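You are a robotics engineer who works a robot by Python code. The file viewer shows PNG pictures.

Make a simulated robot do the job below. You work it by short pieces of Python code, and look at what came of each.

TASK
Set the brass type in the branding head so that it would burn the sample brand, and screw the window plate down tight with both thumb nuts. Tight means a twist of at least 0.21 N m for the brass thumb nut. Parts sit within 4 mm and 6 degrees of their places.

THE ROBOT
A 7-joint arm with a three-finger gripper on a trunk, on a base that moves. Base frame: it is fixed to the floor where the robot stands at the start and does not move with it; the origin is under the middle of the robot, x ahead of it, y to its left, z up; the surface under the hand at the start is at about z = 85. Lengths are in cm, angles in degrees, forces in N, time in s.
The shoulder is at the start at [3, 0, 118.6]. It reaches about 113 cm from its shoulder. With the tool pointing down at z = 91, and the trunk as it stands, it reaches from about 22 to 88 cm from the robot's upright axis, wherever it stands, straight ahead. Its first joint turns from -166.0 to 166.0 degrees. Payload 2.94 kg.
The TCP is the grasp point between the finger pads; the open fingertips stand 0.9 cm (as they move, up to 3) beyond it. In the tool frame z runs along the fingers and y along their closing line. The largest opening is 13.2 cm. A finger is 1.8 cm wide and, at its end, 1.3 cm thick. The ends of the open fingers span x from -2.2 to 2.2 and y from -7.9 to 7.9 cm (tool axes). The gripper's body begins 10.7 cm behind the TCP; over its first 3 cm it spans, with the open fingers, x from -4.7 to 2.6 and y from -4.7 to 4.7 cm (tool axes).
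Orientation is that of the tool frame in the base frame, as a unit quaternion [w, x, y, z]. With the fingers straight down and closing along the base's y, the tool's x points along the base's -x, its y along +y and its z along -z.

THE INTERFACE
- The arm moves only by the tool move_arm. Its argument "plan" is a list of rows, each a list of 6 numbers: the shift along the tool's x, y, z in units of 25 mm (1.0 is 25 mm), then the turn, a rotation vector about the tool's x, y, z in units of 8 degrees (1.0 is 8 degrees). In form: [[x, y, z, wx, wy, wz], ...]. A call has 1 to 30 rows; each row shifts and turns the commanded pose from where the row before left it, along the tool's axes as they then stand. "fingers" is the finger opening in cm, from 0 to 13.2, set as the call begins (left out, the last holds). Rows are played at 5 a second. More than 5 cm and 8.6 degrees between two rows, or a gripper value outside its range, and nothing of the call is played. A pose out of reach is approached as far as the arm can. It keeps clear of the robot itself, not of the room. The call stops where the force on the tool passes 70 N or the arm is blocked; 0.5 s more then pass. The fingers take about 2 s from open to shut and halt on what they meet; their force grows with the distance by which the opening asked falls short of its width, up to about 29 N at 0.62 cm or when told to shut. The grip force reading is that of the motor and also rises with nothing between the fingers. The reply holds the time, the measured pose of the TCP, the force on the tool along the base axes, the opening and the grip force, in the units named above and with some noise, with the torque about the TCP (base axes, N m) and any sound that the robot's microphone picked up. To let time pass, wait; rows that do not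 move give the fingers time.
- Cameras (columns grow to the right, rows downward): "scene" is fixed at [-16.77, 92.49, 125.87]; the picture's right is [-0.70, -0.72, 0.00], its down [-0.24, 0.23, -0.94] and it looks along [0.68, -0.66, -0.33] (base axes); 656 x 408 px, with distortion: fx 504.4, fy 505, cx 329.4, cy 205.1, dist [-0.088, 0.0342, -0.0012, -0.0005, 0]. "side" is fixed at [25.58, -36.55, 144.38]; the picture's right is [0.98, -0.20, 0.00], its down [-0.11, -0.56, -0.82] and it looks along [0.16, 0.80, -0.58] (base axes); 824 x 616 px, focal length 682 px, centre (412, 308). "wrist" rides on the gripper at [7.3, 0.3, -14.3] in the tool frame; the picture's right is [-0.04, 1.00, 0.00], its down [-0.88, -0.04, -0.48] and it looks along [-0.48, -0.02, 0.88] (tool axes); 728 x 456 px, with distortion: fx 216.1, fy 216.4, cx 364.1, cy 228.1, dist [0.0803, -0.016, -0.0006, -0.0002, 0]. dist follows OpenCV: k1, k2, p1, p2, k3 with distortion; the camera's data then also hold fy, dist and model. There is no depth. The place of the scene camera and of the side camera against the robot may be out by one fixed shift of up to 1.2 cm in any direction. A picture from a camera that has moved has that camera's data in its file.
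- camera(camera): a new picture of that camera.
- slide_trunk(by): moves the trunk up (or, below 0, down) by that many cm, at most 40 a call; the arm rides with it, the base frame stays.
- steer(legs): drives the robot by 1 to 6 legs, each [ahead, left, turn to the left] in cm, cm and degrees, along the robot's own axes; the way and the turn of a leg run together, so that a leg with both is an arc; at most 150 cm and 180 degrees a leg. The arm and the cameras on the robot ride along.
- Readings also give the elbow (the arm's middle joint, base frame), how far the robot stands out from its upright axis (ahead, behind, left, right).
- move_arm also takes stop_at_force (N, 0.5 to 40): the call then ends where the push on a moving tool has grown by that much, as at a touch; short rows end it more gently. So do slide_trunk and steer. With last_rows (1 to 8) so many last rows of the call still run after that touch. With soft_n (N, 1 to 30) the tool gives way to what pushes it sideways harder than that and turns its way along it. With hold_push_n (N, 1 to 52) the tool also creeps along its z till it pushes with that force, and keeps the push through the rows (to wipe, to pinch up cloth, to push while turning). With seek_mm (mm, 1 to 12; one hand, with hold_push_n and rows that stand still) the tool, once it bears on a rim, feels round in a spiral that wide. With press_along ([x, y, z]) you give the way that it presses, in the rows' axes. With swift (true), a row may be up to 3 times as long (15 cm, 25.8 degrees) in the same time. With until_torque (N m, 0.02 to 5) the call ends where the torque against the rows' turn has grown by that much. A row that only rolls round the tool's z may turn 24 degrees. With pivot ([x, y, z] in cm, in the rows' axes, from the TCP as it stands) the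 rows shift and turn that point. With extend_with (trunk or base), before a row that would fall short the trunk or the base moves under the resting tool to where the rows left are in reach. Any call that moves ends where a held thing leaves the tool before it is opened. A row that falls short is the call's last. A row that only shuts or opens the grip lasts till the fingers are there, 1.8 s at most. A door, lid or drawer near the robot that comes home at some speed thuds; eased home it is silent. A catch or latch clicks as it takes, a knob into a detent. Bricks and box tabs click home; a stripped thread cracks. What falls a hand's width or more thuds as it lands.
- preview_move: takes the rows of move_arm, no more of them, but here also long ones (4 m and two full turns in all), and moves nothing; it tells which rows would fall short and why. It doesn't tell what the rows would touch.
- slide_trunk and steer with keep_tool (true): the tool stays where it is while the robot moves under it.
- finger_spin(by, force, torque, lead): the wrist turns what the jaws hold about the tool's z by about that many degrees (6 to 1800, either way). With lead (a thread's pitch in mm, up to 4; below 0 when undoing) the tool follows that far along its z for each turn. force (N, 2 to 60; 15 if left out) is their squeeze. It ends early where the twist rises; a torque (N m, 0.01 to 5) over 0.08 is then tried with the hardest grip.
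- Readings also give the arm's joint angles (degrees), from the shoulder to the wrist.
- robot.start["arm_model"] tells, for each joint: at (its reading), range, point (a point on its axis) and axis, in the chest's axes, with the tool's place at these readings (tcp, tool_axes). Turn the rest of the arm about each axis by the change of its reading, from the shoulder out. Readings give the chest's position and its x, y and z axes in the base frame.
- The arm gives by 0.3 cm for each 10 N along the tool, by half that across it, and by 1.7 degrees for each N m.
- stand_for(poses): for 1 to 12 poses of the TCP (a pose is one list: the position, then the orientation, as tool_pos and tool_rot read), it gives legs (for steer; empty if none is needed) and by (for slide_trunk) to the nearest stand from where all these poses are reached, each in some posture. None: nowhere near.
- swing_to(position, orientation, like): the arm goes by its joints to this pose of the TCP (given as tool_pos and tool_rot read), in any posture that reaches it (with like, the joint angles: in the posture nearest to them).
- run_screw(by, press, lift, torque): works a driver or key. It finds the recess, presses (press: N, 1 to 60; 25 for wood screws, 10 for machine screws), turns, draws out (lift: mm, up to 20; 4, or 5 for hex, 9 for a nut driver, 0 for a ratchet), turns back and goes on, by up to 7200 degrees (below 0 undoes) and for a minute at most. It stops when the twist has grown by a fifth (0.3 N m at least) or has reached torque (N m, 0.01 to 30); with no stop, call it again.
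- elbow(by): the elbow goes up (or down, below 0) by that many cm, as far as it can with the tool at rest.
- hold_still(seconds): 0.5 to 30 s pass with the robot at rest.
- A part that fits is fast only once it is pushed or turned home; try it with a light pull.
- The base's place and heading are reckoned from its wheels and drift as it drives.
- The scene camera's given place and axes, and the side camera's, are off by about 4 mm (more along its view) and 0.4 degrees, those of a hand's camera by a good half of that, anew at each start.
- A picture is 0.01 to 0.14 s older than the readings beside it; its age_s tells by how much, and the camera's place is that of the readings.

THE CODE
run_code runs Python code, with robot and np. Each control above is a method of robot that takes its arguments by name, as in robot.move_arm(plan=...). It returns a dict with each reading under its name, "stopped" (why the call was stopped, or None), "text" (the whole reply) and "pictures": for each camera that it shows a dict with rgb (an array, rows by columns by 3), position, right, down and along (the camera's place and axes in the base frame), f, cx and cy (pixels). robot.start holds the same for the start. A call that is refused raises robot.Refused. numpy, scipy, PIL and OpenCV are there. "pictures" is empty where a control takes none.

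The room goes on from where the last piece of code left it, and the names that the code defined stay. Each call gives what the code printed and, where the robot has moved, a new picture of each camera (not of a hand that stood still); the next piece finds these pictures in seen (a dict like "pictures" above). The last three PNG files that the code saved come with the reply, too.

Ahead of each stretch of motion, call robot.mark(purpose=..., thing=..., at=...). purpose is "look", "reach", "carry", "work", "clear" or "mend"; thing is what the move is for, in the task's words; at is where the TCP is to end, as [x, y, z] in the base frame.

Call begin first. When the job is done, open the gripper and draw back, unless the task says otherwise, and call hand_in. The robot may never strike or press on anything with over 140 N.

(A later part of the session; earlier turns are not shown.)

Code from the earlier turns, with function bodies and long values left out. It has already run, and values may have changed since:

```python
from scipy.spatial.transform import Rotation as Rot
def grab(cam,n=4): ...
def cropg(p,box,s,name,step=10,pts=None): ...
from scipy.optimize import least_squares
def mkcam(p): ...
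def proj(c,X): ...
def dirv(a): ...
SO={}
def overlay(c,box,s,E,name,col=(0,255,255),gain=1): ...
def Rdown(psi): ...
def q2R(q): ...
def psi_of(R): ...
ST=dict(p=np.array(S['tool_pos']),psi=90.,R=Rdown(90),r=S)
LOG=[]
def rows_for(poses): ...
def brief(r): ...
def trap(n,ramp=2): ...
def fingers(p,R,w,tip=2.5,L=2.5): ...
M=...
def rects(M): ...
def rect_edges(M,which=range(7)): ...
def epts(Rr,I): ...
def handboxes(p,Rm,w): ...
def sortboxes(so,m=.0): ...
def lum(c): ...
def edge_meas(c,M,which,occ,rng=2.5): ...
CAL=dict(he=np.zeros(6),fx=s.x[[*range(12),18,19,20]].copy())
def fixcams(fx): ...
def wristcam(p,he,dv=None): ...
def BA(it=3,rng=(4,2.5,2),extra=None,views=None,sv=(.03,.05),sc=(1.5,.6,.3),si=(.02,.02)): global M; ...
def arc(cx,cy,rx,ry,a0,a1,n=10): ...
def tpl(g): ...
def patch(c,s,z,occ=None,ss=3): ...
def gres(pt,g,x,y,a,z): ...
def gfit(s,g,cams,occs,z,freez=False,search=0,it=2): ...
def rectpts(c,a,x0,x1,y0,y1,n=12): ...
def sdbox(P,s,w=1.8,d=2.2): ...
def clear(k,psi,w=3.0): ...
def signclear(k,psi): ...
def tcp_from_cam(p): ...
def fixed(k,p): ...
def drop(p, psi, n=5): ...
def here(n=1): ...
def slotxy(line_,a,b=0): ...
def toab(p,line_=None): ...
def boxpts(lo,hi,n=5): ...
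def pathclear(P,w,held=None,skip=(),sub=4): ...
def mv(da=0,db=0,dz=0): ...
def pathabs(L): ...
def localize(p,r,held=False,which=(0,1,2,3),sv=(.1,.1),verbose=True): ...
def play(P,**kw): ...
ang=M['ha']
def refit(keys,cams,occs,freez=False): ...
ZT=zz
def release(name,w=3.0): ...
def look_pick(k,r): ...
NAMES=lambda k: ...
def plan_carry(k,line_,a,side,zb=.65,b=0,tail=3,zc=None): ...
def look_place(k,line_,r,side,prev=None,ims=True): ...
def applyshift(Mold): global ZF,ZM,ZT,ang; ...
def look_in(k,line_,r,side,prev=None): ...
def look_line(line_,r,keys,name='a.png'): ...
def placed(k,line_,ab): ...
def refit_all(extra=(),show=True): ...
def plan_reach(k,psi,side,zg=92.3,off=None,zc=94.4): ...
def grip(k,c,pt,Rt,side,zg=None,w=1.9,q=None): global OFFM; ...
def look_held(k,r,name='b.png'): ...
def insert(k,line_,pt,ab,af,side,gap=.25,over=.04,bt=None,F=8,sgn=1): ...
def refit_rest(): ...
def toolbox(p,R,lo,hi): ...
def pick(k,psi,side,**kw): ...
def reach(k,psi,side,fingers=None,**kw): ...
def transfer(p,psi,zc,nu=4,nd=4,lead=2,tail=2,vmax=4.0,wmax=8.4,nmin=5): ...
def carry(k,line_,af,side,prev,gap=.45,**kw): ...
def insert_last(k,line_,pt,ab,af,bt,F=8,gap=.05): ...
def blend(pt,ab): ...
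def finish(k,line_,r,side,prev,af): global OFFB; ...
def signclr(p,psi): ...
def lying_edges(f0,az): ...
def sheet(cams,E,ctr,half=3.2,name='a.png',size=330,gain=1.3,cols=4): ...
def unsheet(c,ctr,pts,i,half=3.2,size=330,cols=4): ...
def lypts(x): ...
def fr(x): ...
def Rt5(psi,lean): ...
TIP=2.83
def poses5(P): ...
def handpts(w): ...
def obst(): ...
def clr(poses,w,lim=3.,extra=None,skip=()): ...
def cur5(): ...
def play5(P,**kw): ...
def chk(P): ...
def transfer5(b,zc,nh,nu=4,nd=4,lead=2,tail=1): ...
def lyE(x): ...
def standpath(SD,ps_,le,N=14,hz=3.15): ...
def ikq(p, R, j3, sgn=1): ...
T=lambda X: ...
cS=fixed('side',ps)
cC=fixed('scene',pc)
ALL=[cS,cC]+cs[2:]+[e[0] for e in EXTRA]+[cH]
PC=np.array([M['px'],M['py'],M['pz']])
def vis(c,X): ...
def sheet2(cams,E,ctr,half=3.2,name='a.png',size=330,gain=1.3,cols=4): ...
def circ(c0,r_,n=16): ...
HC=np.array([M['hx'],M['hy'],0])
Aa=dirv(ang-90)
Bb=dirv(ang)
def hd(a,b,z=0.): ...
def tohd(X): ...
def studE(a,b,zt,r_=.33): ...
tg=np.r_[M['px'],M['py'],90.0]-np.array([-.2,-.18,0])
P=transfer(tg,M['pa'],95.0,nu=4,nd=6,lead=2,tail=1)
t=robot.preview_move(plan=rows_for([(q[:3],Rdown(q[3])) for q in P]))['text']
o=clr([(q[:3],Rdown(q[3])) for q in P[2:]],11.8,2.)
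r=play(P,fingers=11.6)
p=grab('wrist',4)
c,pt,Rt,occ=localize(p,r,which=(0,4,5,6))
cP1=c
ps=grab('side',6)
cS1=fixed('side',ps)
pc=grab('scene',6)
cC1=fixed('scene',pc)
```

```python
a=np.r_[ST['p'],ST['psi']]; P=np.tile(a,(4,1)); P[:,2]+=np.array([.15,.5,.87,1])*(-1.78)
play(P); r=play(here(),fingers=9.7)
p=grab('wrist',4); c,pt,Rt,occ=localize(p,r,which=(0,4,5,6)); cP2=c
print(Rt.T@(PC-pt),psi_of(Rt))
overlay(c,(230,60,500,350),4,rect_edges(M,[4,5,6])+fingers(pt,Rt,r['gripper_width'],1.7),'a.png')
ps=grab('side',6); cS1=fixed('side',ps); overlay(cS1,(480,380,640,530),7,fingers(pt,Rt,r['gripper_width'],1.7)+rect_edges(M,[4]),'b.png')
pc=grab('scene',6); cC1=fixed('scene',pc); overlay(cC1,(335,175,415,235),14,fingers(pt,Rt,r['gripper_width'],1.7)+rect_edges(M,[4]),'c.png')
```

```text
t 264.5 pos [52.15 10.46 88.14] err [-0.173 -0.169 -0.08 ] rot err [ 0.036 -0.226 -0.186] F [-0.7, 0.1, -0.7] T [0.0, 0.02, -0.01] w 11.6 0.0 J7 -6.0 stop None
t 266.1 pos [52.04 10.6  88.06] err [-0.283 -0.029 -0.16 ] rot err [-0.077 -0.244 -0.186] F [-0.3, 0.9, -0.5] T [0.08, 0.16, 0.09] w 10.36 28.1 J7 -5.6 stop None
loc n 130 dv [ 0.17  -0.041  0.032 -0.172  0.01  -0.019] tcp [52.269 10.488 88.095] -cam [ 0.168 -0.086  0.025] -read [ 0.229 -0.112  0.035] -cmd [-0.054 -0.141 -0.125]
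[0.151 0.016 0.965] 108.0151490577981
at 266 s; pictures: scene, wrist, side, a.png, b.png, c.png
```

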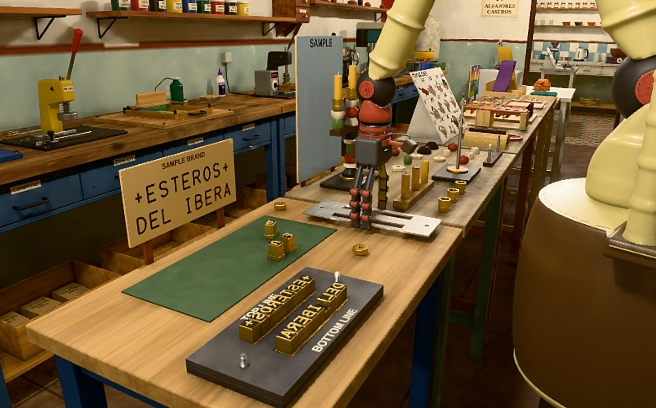

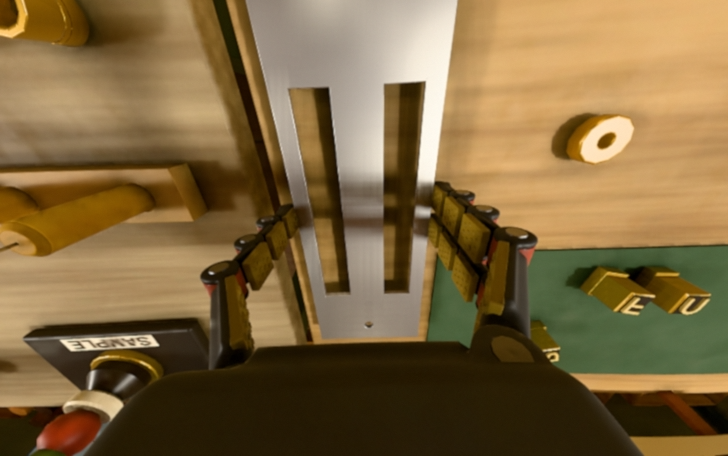

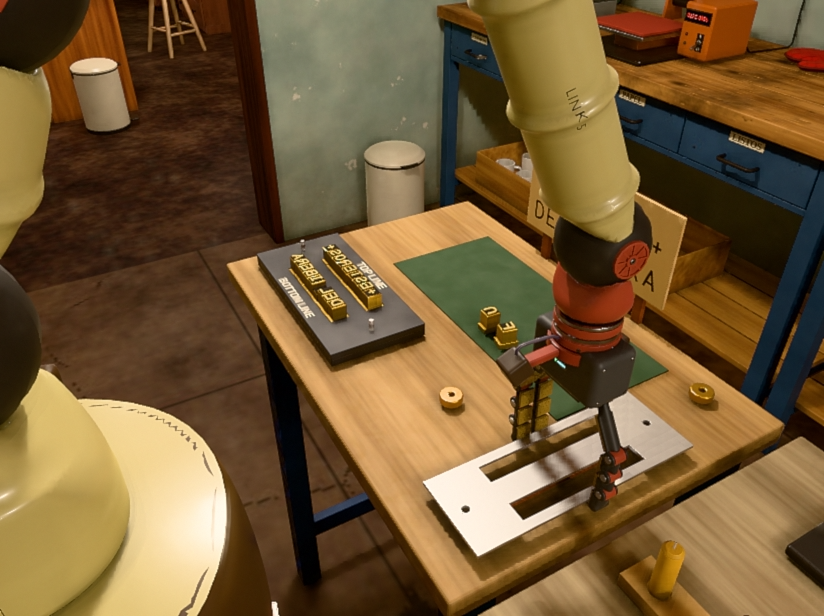

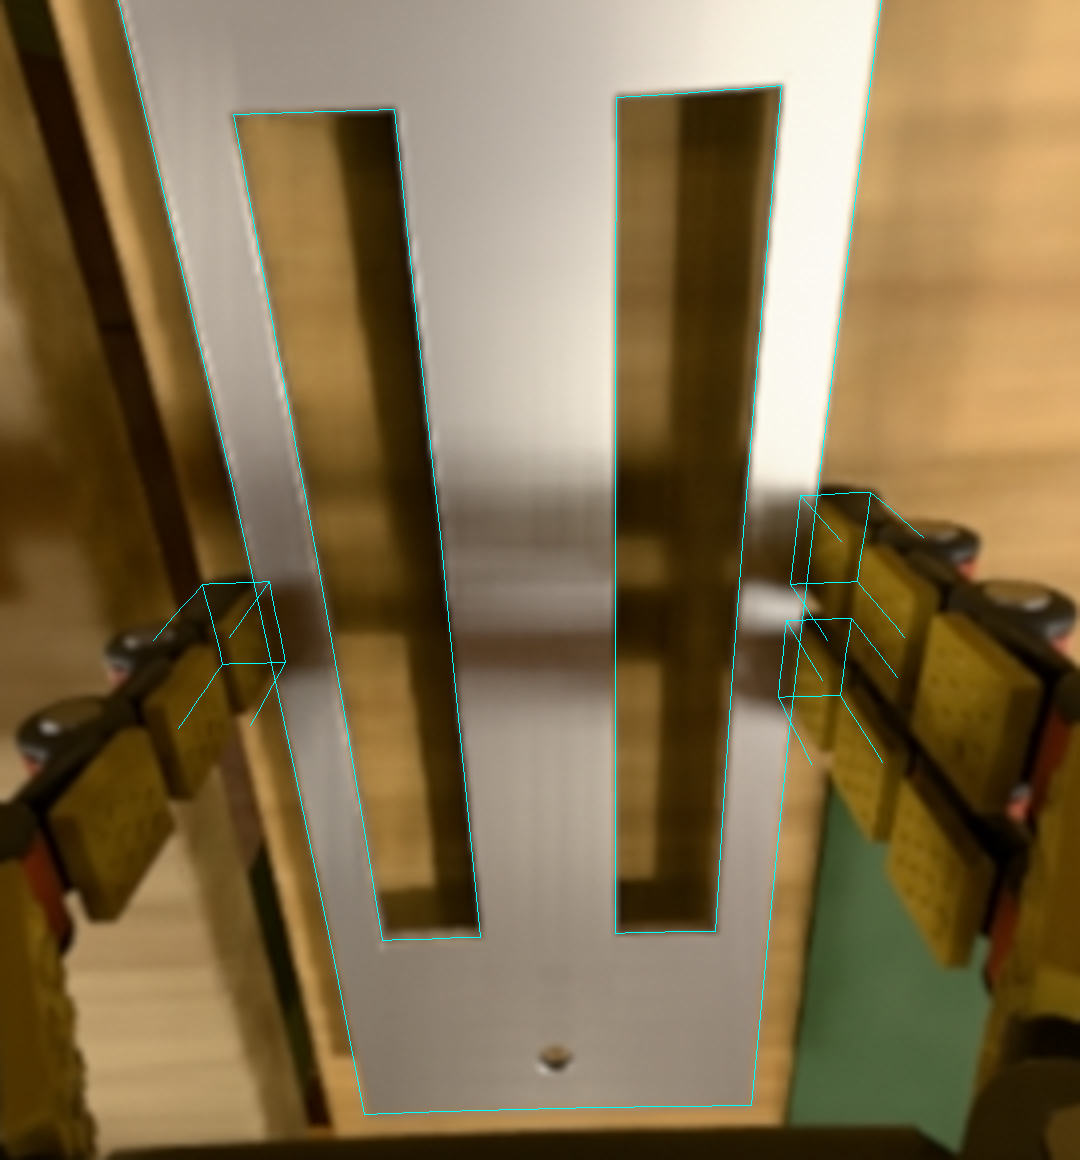

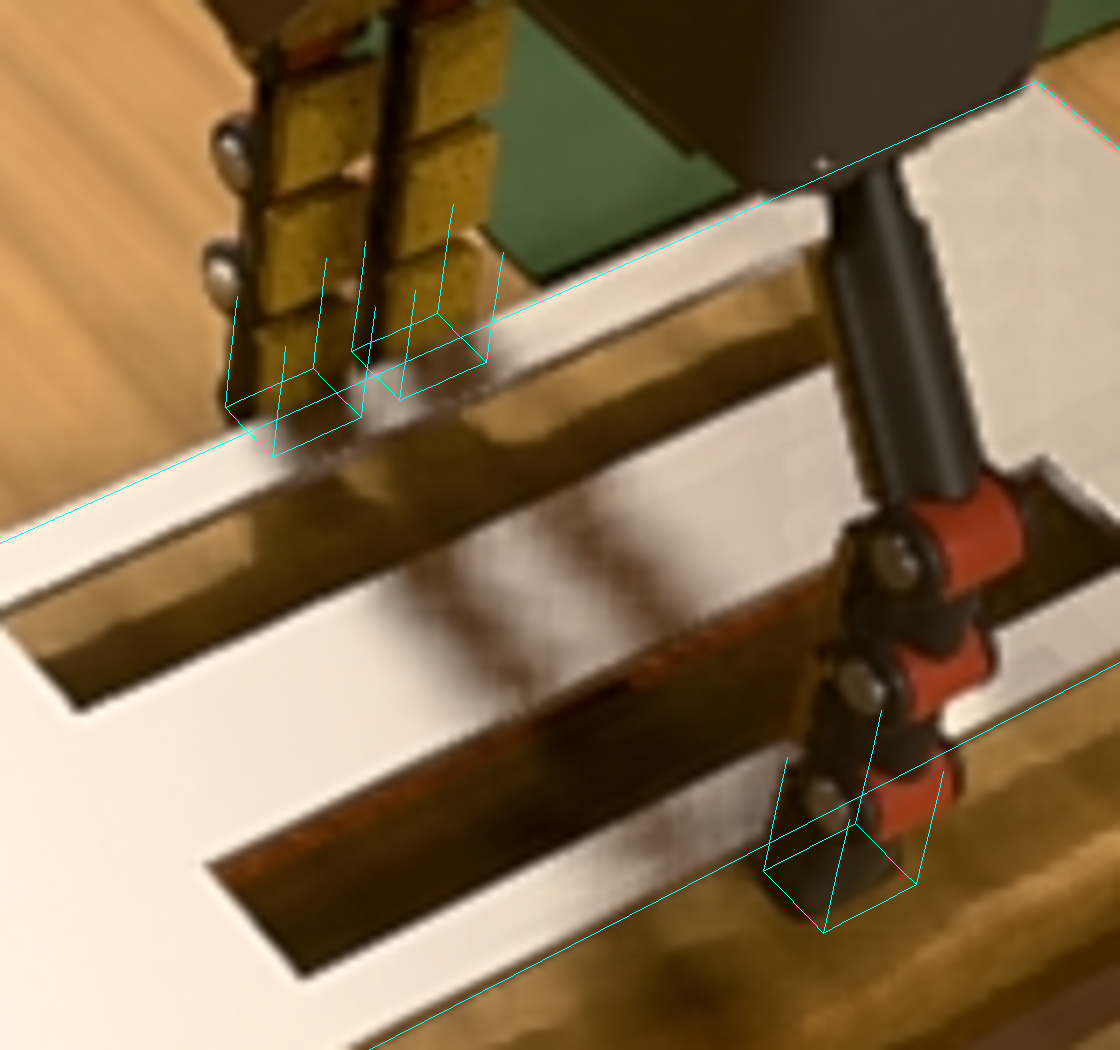

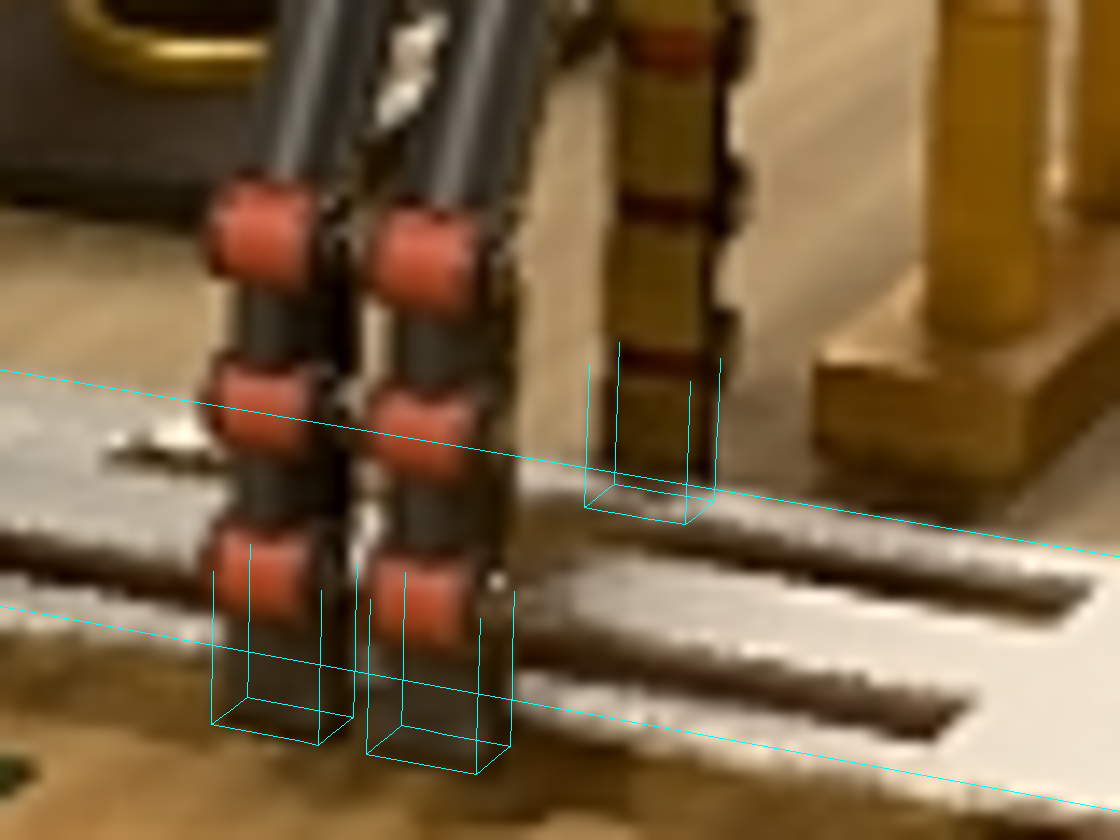

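```python
PH=Rt.T@(PC-pt); PH[1]=0.02; print(PH)
ps198=ang+180; OFFP=np.array([-.28,0.0,-.15])
tg=hd(0,0,89.85+.65+.3+PH[2])-Rdown(ps198)@np.r_[PH[:2],0]-OFFP
P=transfer(tg,ps198,93.6,nu=6,nd=5,lead=3,tail=2,vmax=3.3,wmax=7)
print(len(P),np.round(P,1).tolist())
t=robot.preview_move(plan=rows_for([(q[:3],Rdown(q[3])) for q in P]))['text']; print(t); assert t.startswith('every row')
PB=boxpts((-14.6,-5.3,PH[2]),(14.6,5.3,PH[2]+.35),25)
TIP0=TIP; TIP=1.7; o=clr([(q[:3]+OFFP,Rdown(q[3])) for q in P[2:]],10.4,2.,extra={'plate':PB}); TIP=TIP0; print({k:v for k,v in o.items() if v[1]<len(P)-5},min(v[0] for v in o.values()))
assert min(v[0] for v in o.values())>.4
robot.mark(purpose='carry',thing='window plate',at=[float(tg[0]),float(tg[1]),89.1])
r=play(P); print(r['text'])
p=grab('wrist',6); cropg(p,(240,40,490,350),4,'a.png')
```

```text
[0.151 0.02  0.965]
21 [[52.3, 10.6, 88.5, 108.1], [52.3, 10.6, 89.6, 108.1], [52.3, 10.6, 90.9, 108.1], [52.0, 11.3, 92.2, 109.6], [50.7, 13.8, 93.3, 115.2], [49.2, 16.6, 93.6, 121.5], [47.8, 19.4, 93.6, 127.9], [46.3, 22.2, 93.6, 134.2], [44.8, 25.0, 93.6, 140.5], [43.4, 27.8, 93.6, 146.8], [41.9, 30.6, 93.6, 153.1], [40.5, 33.5, 93.6, 159.4], [39.0, 36.3, 93.6, 165.7], [37.5, 39.1, 93.6, 172.1], [36.1, 41.9, 93.6, 178.4], [34.6, 44.7, 93.6, 184.7], [33.2, 47.5, 93.5, 191.0], [31.9, 50.0, 93.0, 196.6], [31.5, 50.7, 92.5, 198.1], [31.5, 50.7, 92.0, 198.1], [31.5, 50.7, 91.9, 198.1]]
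every row is in reach
{('fing', 'D'): (1.88, 11), ('fing', 'Ed'): (1.87, 14)} 0.58
t on row -0.88
t 270.1 pos [34.32 45.33 93.92] err [0.011 0.013 0.039] rot err [-0.077 -0.085 -0.25 ] F [0.1, -0.4, 0.3] T [0.03, -0.04, 0.0] w 9.64 0.0 J7 -40.1 stop stopped in row 18: the held thing left the tool; the commanded pose is now the measured one
time_s: 270.1
tool_pos: [34.32, 45.33, 93.92]
tool_rot: [0.0, 0.742, -0.67, 0.001]
contact_force: [0.1, -0.4, 0.3]
ft_torque: [0.03, -0.04, 0.0]
gripper_width: 9.64
gripper_force: 0.0
joint angles: [-55.5, 22.3, 22.8, 99.4, -0.3, 35.1, -40.1]
elbow: [18.27, 22.51, 152.44]
joints allow a turn about the tool's z of: [210.0, -130.0]
trunk travel left (down, up): [-25.2, 28.8]
robot x, y, heading: [0.19, -0.38, -0.1]
stands out: [41.4, 27.0, 52.0, 27.0]
chest position: [0.36, 0.38, 118.69]
chest axes: [[1.0, 0.0001, -0.0035], [-0.0002, 1.0, -0.003], [0.0035, 0.003, 1.0]]
stopped in row 18: the held thing left the tool; the commanded pose is now the measured one
at 270 s; pictures: scene, wrist, side, a.png
```

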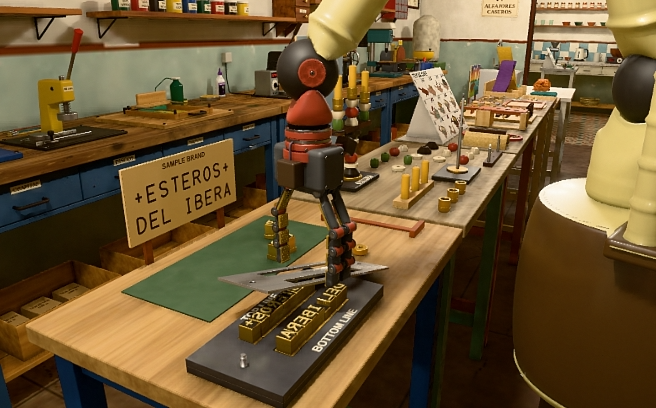

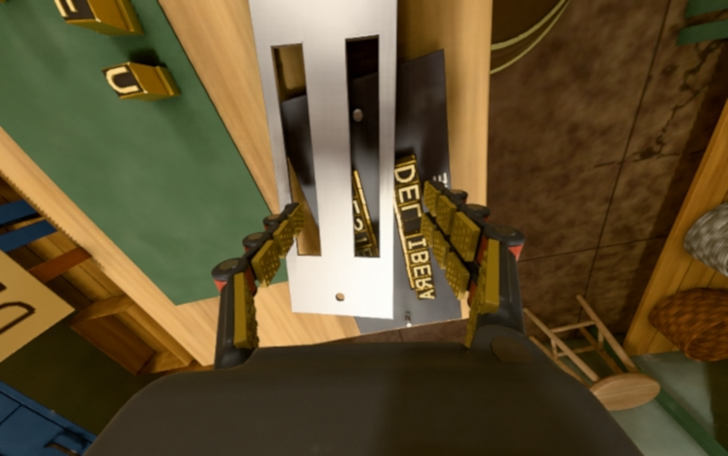

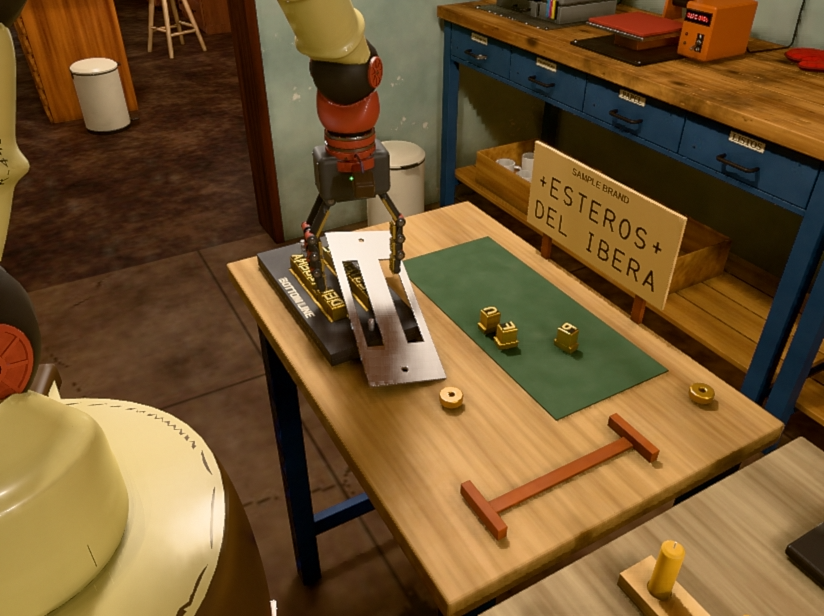

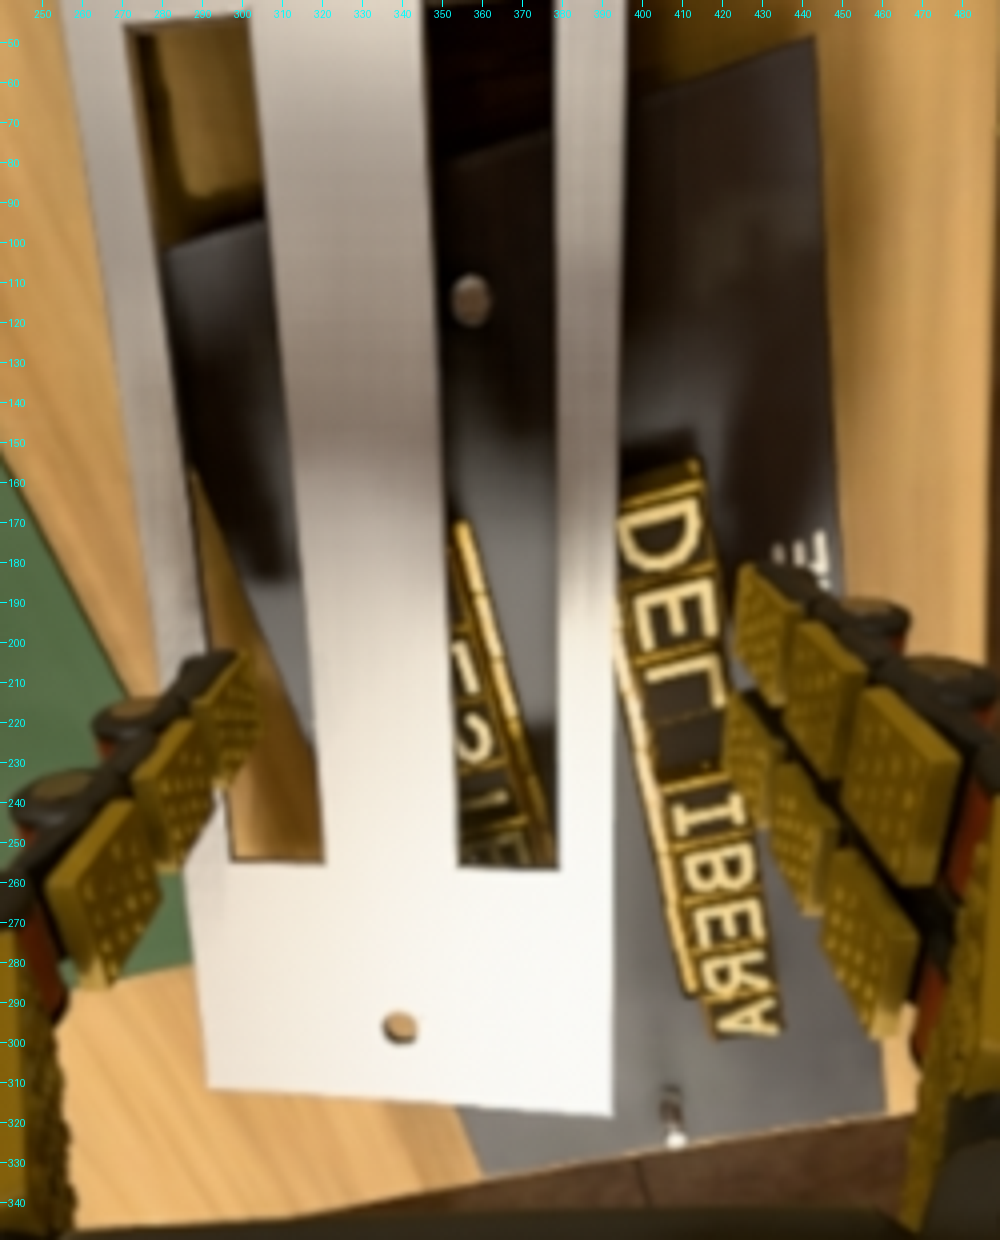

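```python
ST['p']=np.array(r['tool_pos'],float); ST['R']=q2R(r['tool_rot']); ST['psi']=psi_of(ST['R'])%360; print(ST['p'],ST['psi'],ST['R'])
pw=grab('wrist',6); ps=grab('side',8); pc=grab('scene',8); cS2=fixed('side',ps); cC2=fixed('scene',pc)
cropg(ps,(280,220,470,410),6,'a.png'); cropg(pc,(200,240,400,370),6.5,'b.png'); cropg(pw,(230,0,490,340),3.4,'c.png')
```

```text
[34.32 45.33 93.92] 185.83819619735817 [[ 0.102 -0.995  0.001]
 [-0.995 -0.102 -0.001]
 [ 0.001 -0.001 -1.   ]]
at 270 s; pictures: a.png, b.png, c.png
```

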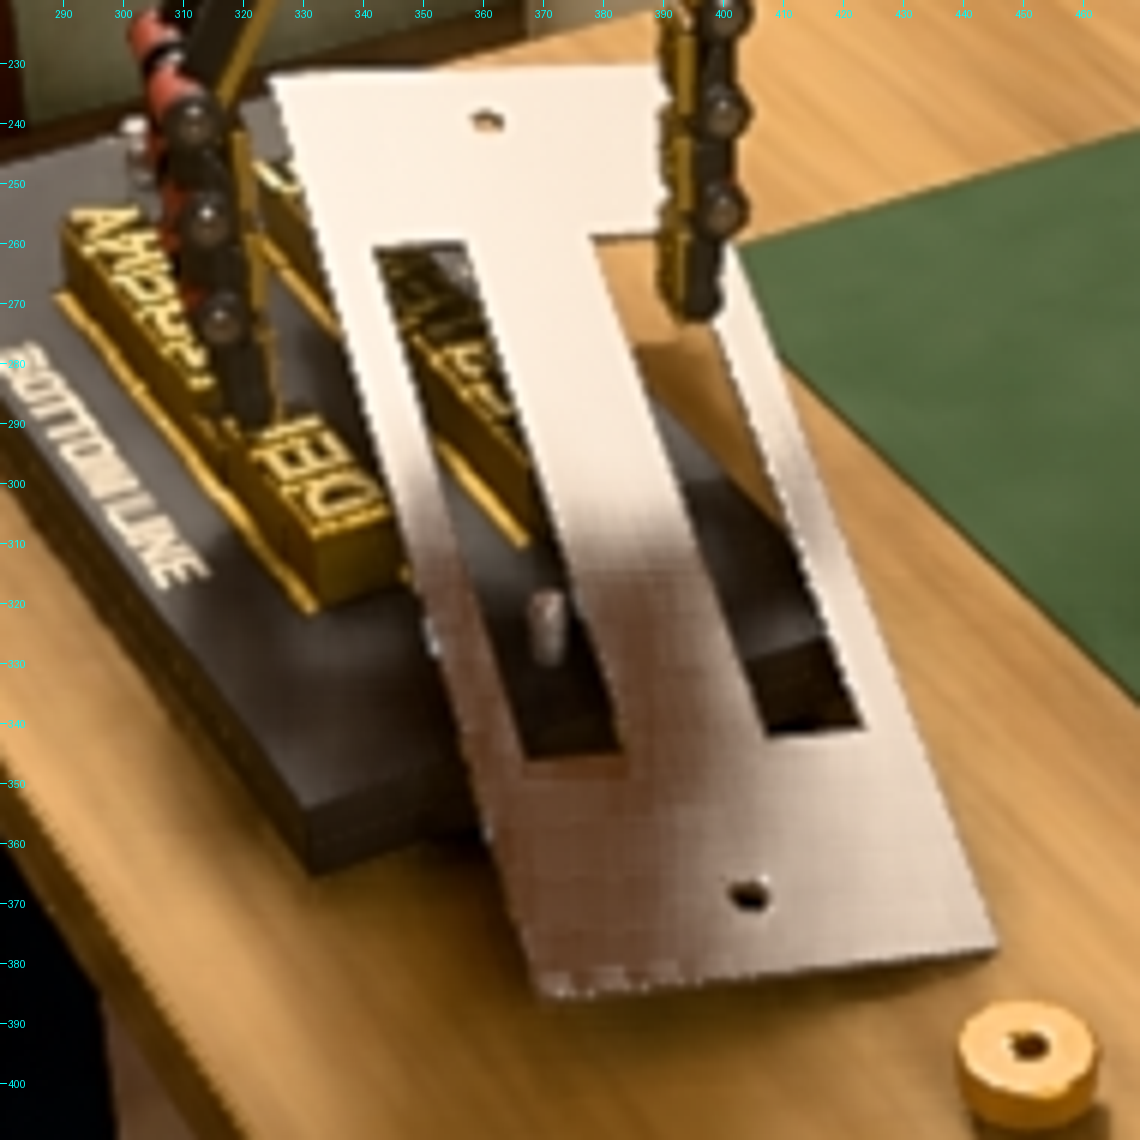

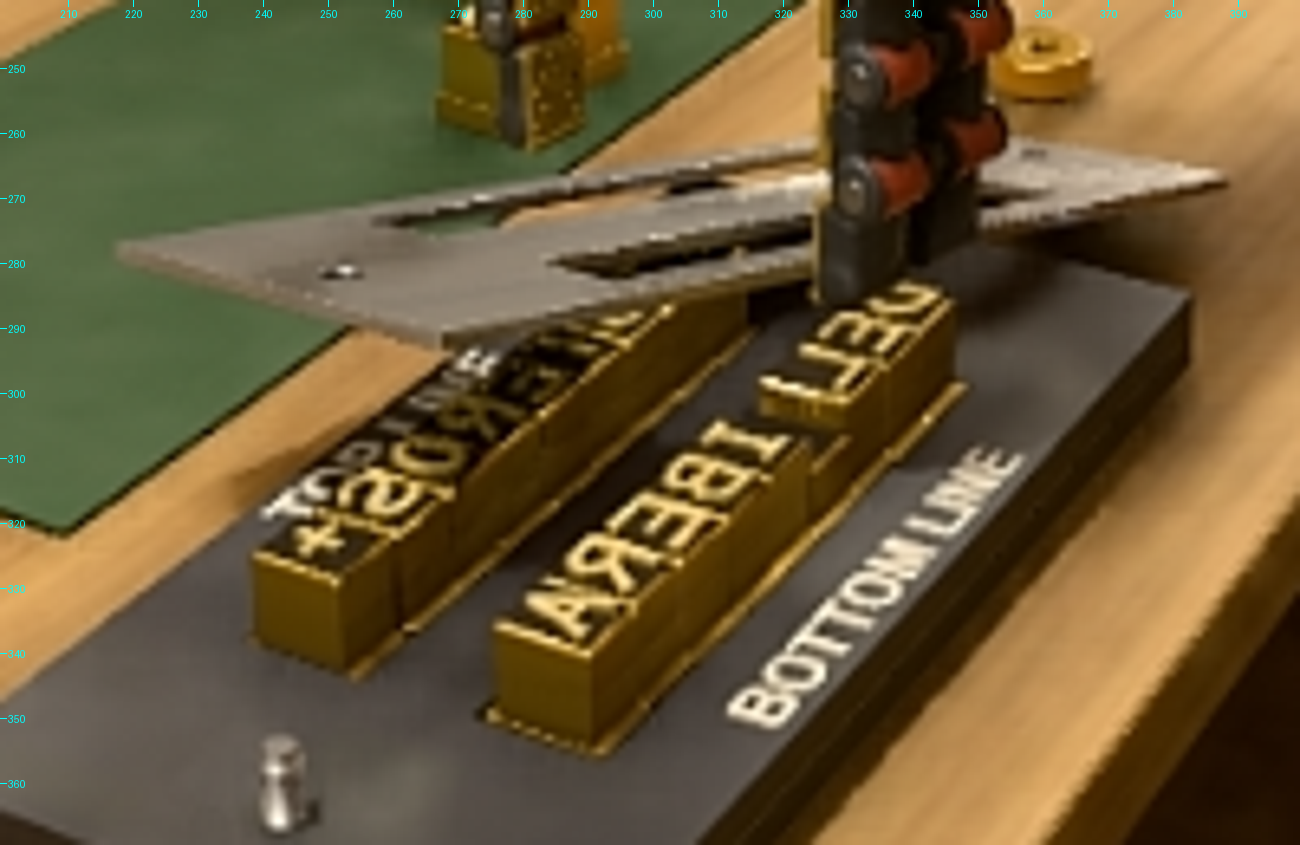

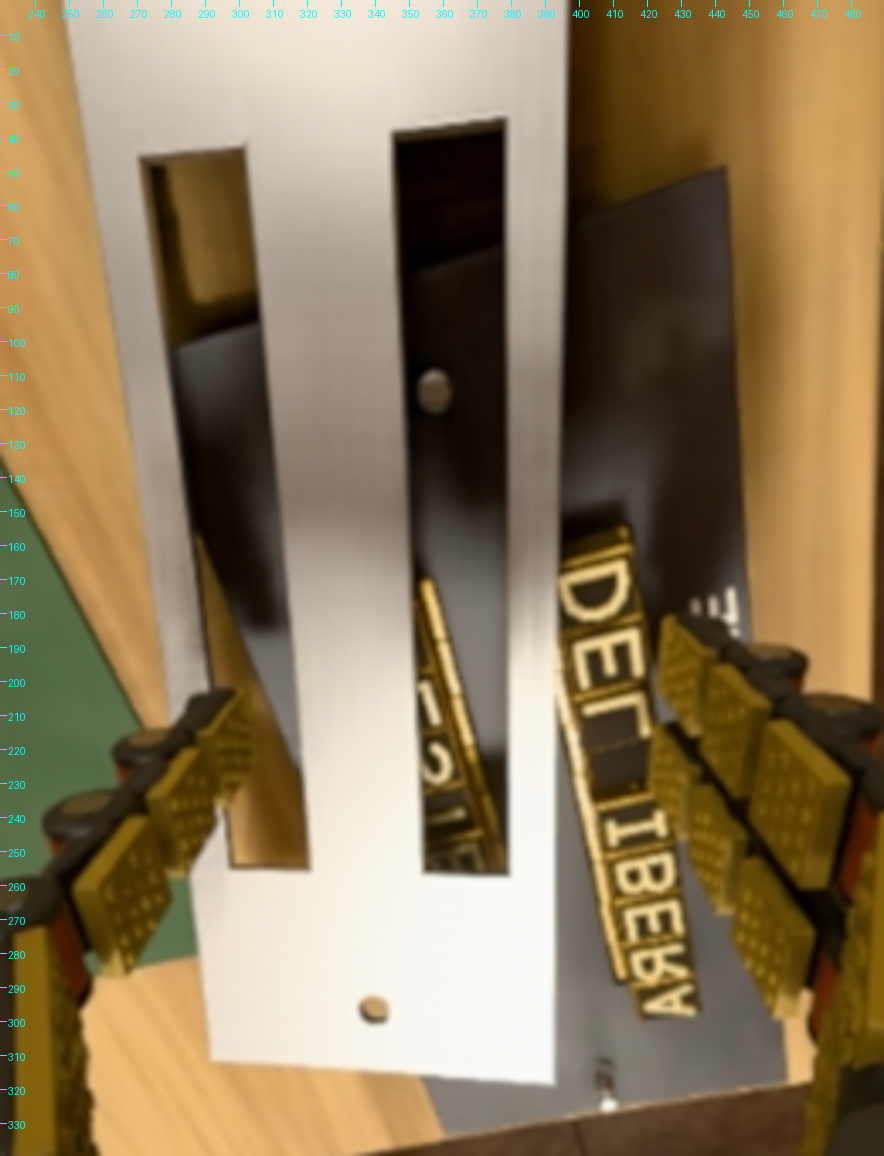

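```python
def un(pts,o,s): return np.array(pts,float)/s-.5+o
L2,W2,wl2,w1,w2=M['pw']/2,M['ph']/2,M['wl']/2,M['wp']/2-M['ww']/2,M['wp']/2+M['ww']/2
# plate frame: x toward near end (+a), y toward +b, z up
oS=[((-L2,-W2),(268,74)),((L2,-W2),(538,997)),((L2,W2),(1000,947)),((-12.65,0),(487,120)),((12.65,0),(750,895)),((-wl2,-w2),(373,246)),((-wl2,-w1),(465,240)),((wl2,-w2),(525,762)),((wl2,-w1),(626,753)),((-wl2,w1),(588,234)),((wl2,w1),(766,738)),((wl2,w2),(866,729))]
oC=[((-L2,W2),(115,244)),((-L2,-W2),(443,333)),((L2,-W2),(1228,178)),((-12.65,0),(342,272)),((12.65,0),(1034,152))]
oW=[((wl2,w2),(139,156)),((wl2,w1),(246,147)),((-wl2,w1),(311,871)),((-wl2,w2),(229,868)),((wl2,-w1),(391,131)),((wl2,-w2),(507,118)),((-wl2,-w2),(510,876)),((-wl2,-w1),(422,873)),((-L2,W2),(210,1060)),((-L2,-W2),(556,1084)),((-12.65,0),(375,1009))]
c0=mkcam(pw); cW=wristcam(c0,CAL['he'],np.array([0,-.05,-.05,0,0,0]))
def PR(x): return Rot.from_euler('ZYX',x[3:6],degrees=True).as_matrix()
def fp(x):
    out=[]
    for c_,o,org,s in[(cS2,oS,(280,220),6),(cC2,oC,(200,240),6.5),(cW,oW,(230,0),3.4)]:
        X=x[:3]+np.c_[[q[0] for q in o],np.zeros(len(o))]@PR(x).T; out.append((proj(c_,X)-un([q[1] for q in o],org,s)).ravel())
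    return np.concatenate(out)
sol=least_squares(fp,[36,41,89.5,-90,10,0]); XP=sol.x; print(np.round(XP,2),np.round(sol.fun,1))
for q in[(L2,W2),(L2,-W2),(-L2,W2),(-L2,-W2),(0,W2),(0,-W2),(0,0)]:
    X=XP[:3]+PR(XP)@np.r_[q,0]; print(np.round(q,1),np.round(X,2),np.round(tohd(X),2))
```

```text
[ 37.14  42.1   89.67 -85.06  13.34  -7.85] [ 0.1  0.9 -0.5  0.   0.2 -0.1 -0.3  0.4 -0.2  0.9 -0.8  0.1 -0.6  0.3 -0.2  0.   0.1 -0.  -0.1  0.4 -0.1  0.4 -0.3  0.5  0.8 -0.1  0.8 -0.1  1.1 -1.1  0.4
  0.3  0.4 -0.3 -0.1  0.2 -1.   0.1 -0.5 -0.   0.1  0.2  0.2  0.3 -0.4  0.2 -0.5  0.4  0.2  0.4 -0.2  0.  -0.5  0.1 -0.5  1. ]
[14.6  5.2] [43.51 28.58 85.62] [24.65  4.81 85.62]
[14.6 -5.2] [33.21 27.36 87.01] [22.61 -5.37 87.01]
[-14.6   5.2] [41.07 56.84 92.34] [-2.97 11.27 92.34]
[-14.6  -5.2] [30.77 55.62 93.73] [-5.01  1.1  93.73]
[0.  5.2] [42.29 42.71 88.98] [10.84  8.04 88.98]
[ 0.  -5.2] [31.99 41.49 90.37] [ 8.8  -2.13 90.37]
[0 0] [37.14 42.1  89.67] [ 9.82  2.95 89.67]
at 270 s; pictures: none, as the robot has not moved
```

```python
def platerects(p0,Rp):
    def rc(w,h,ob): return [p0+Rp@[sx*w/2,sy*h/2+ob,0] for sx,sy in[(-1,-1),(1,-1),(1,1),(-1,1)]]
    return np.array([rc(M['pw'],M['ph'],0),rc(M['wl'],M['ww'],M['wp']/2),rc(M['wl'],M['ww'],-M['wp']/2)])
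def plateE(p0,Rp):
    return [(q[i],q[(i+1)%4]) for q in platerects(p0,Rp) for i in range(4)]+[(p0+Rp@a_,p0+Rp@b_) for sx in(-1,1) for a_,b_ in circ([12.65*sx,0,0],.42,12)]
def loc2(p,r,occ2,which=(0,1,2,3)):
    c0=mkcam(p); lum(c0); p_,R_=tcp_from_cam(p)
    occ=handboxes(p_,R_,r['gripper_width'])+sortboxes({k:v for k,v in SO.items() if not v.get('held')},.2)+occ2
    dv=np.zeros(6); Rr=rects(M)
    for rng,k in((4,1.),(2,.4),(2,.3)):
        m=edge_meas(wristcam(c0,CAL['he'],dv),M,which,occ,rng)
        def f(x):
            e=((proj(wristcam(c0,CAL['he'],x),epts(Rr,m[:,:3]))-m[:,3:5])*m[:,5:7]).sum(1)/k
            return np.r_[np.sign(e)*np.sqrt(np.log1p(e*e))*.4*k/.25,x/.1]
        dv=least_squares(f,dv).x
    c=wristcam(c0,CAL['he'],dv); Q=Rot.from_rotvec(np.radians(dv[3:])).as_matrix(); Rt=Q@R_; pt=c0['C']+dv[:3]+Q@(p_-c0['C'])
    print('loc n',len(m),np.bincount(m[:,0].astype(int)),'dv',dv,'tcp',pt,'-cmd',pt-ST['p']); return c,pt,Rt,occ
pocc=[(XP[:3],PR(XP),(-14.9,-5.5,-.5),(14.9,5.5,.1))]
cW,pt,Rt,occ=loc2(pw,r,pocc)
sol=least_squares(fp,XP); XP=sol.x; print(np.round(XP,2),np.round(np.abs(sol.fun).mean(),2))
for j in['D','Ed','L','I','B','Eb','Ra','A']:
    q=dict(SO[j]); sc=gfit(q,j[0],[cW,cS2,cC2,cS,cC,cS1,cC1],[None]*7,ZT+1.04,freez=True); print(j,sc,np.round(toab(q['p'],'B'),2),round(q['p'][2],2),np.round(toab(SO[j]['p'],'B'),2))
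overlay(cW,(230,0,490,340),3.4,plateE(XP[:3],PR(XP))+rect_edges(M,[1]),'c.png')
overlay(cP2,(415,170,485,250),14,[],'a.png',gain=1.8); overlay(cP1,(425,170,495,250),14,[],'b.png',gain=1.8)
```

```text
loc n 73 [56 17] dv [ 0.095  0.123 -0.087 -0.05   0.092  0.05 ] tcp [34.371 45.379 93.888] -cmd [ 0.051  0.049 -0.032]
[ 37.18  42.23  89.62 -85.01  13.56  -7.86] 0.25
D [0.96, 0.65, 0.47, 0.77, 0.87, 0.83, 0.91] [7.34 0.01] 89.72 [7.34 0.03]
Ed [0.97, 0.75, 0.9, 0.69, 0.93, 0.79, 0.94] [ 5.54 -0.04] 89.72 [ 5.56 -0.03]
L [0.95, 0.49, 0.92, 0.96, 0.93, 0.97, 0.94] [3.74 0.04] 89.71 [3.81 0.04]
I [0.96, 0.28, 0.95, 0.65, 0.93, 0.65, 0.95] [ 0.13 -0.02] 89.72 [ 0.03 -0.01]
B [0.94, 0.09, 0.9, 0.52, 0.81, 0.76, 0.91] [-1.66 -0.06] 89.73 [-1.72 -0.03]
Eb [0.94, 0.1, 0.87, 0.53, 0.88, 0.69, 0.88] [-3.48 -0.05] 89.73 [-3.45 -0.05]
Ra [0.9, 0.39, 0.9, 0.4, 0.87, 0.75, 0.9] [-5.3   0.02] 89.73 [-5.25  0.02]
A [0.96, 0.91, 0.82, 0.9, 0.89, 0.91, 0.82] [-7.11 -0.03] 89.72 [-7.06 -0.04]
at 270 s; pictures: c.png, a.png, b.png
```

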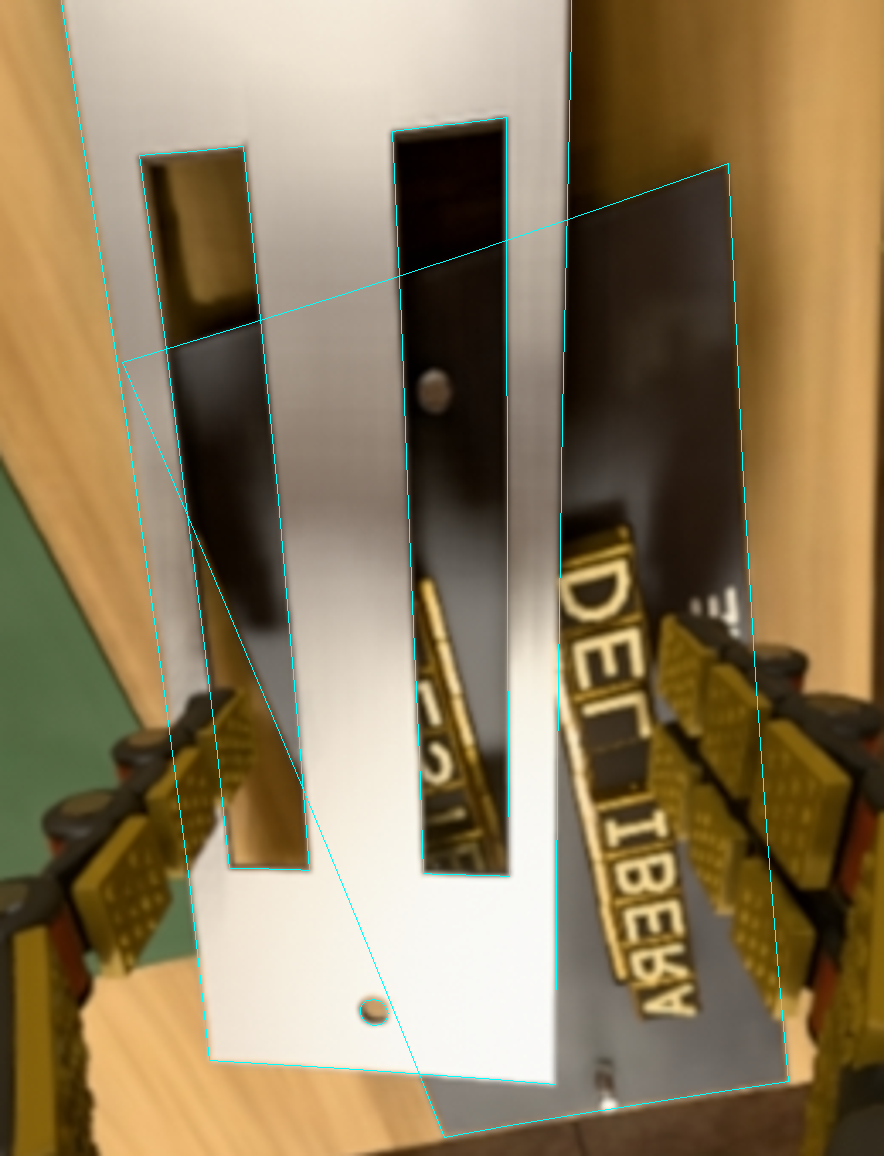

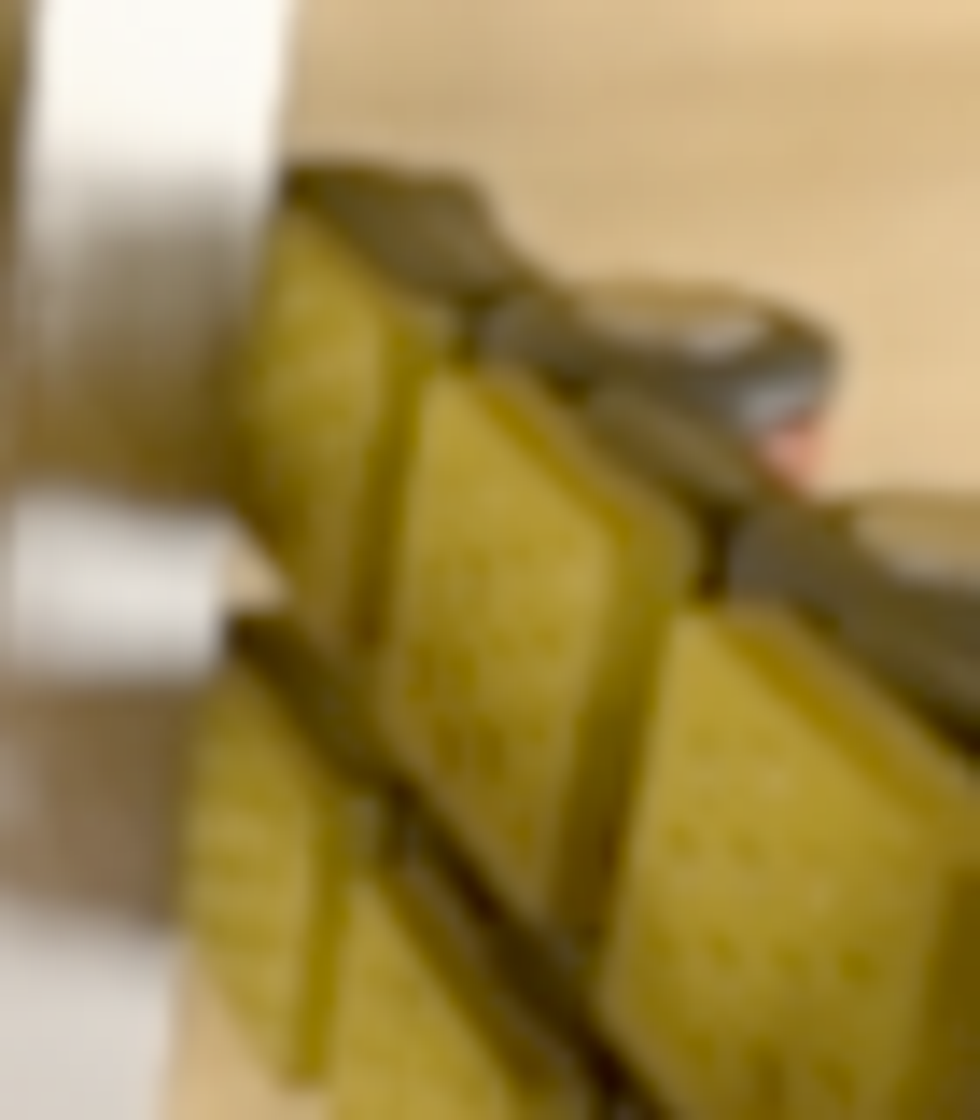

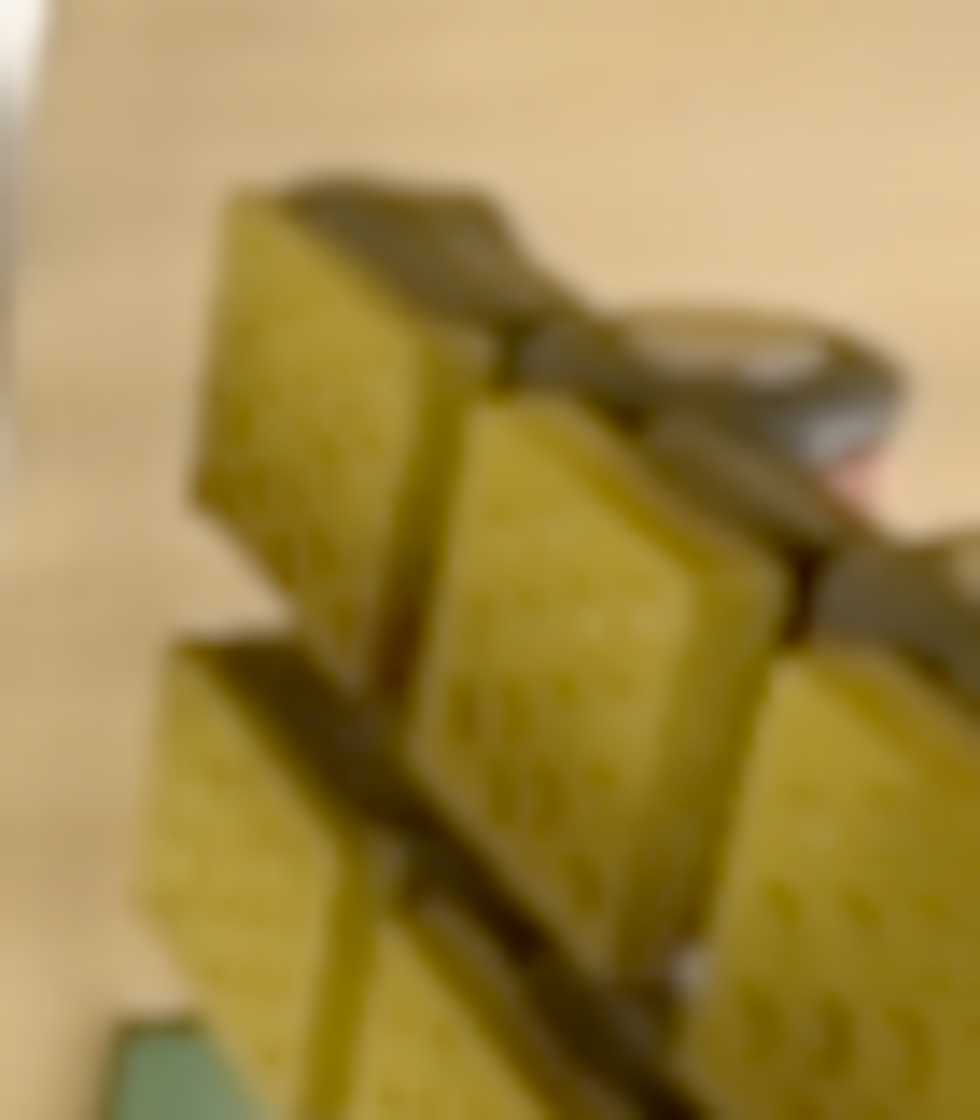

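```python
from scipy.spatial.transform import Slerp
def playg(poses,**kw):
    p0,R0=ST['p'].copy(),ST['R'].copy(); rows=rows_for(poses); A=np.array(rows); assert np.linalg.norm(A[:,3:],axis=1).max()*8<8.6 and np.linalg.norm(A[:,:3],axis=1).max()<2
    r=robot.move_arm(plan=rows,**kw); p,R=poses[-1]
    if r['stopped']:
        import re
        m=re.search(r'row (\d+)',r['stopped']); i=int(m.group(1))-1 if m else len(poses)-1
        if 'now the measured' in r['stopped']: p,R=np.array(r['tool_pos'],float),q2R(r['tool_rot'])
        else:
            a,Ra=poses[i-1] if i>0 else (p0,R0); dd=poses[i][0]-a; t=np.clip(((np.array(r['tool_pos'])-OFFR-a)@dd)/max(dd@dd,1e-9),-3,1); p=a+t*dd
            R=Ra@Rot.from_rotvec(np.clip(t,0,1)*Rot.from_matrix(Ra.T@poses[i][1]).as_rotvec()).as_matrix(); print('t on row',round(t,2))
    ST.update(p=np.array(p,float),R=R,psi=psi_of(R)%360,r=r); brief(r); LOG.append((poses,kw,r)); return r
OFFR=np.zeros(3)
def rmix(R0,R1,t): return R0@Rot.from_rotvec(t*Rot.from_matrix(R0.T@R1).as_rotvec()).as_matrix()
Rp=PR(XP); RG=np.c_[Rp[:,0],-Rp[:,1],-Rp[:,2]]@Rot.from_euler('x',-1.5,degrees=True).as_matrix()
PG=XP[:3]-RG@np.array([.1,0.,.665]); off=pt-ST['p']
PHV=PG-RG[:,2]*1.3-off
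h=trap(7); poses=[(ST['p']+t*(PHV-ST['p'])+[0,0,1.6*(t-t**2.2)*2],rmix(ST['R'],RG,t)) for t in h]
def plclr(poses,w,tip):
    H=np.r_[boxpts((-2.2,w/2,-2),(2.2,w/2+1.3,tip),7),boxpts((-.9,-w/2-1.3,-2),(.9,-w/2,tip))]; out=[]
    for p_,R_ in poses:
        l=(p_+H@R_.T-XP[:3])@PR(XP); e=np.c_[abs(l[:,0])-L2,abs(l[:,1])-W2,abs(l[:,2]+.17)-.17]; out.append(round(float((np.linalg.norm(np.maximum(e,0),axis=1)+np.minimum(e.max(1),0)).min()),2))
    return out
print(plclr(poses,11.5,1.45),plclr(poses[:4],9.7,1.8),np.round([q[0] for q in poses],1).tolist())
print(robot.preview_move(plan=rows_for(poses))['text'])
TIP=1.45; print(clr(poses[-1:]+[(PG,RG)],11.5,1.5)); TIP=TIP0
```

```text
[2.23, 2.35, 2.27, 1.96, 1.38, 0.71, 0.61] [1.78, 1.91, 1.7, 1.38] [[34.5, 45.2, 94.0], [35.0, 44.6, 94.0], [35.6, 43.9, 93.8], [36.2, 43.3, 93.4], [36.8, 42.6, 92.7], [37.3, 42.0, 91.8], [37.5, 41.8, 91.6]]
every row is in reach
{('fing', 'D'): (0.02, 1), ('fing', 'L'): (1.46, 1), ('fing', 'Ed'): (0.45, 1), ('fing', 'head'): (1.22, 1), ('kn', '+b'): (0.45, 1), ('kn', 'Ec'): (1.11, 1), ('kn', 'D'): (1.04, 1), ('kn', 'head'): (1.22, 1)}
at 270 s; pictures: scene, wrist, side
```

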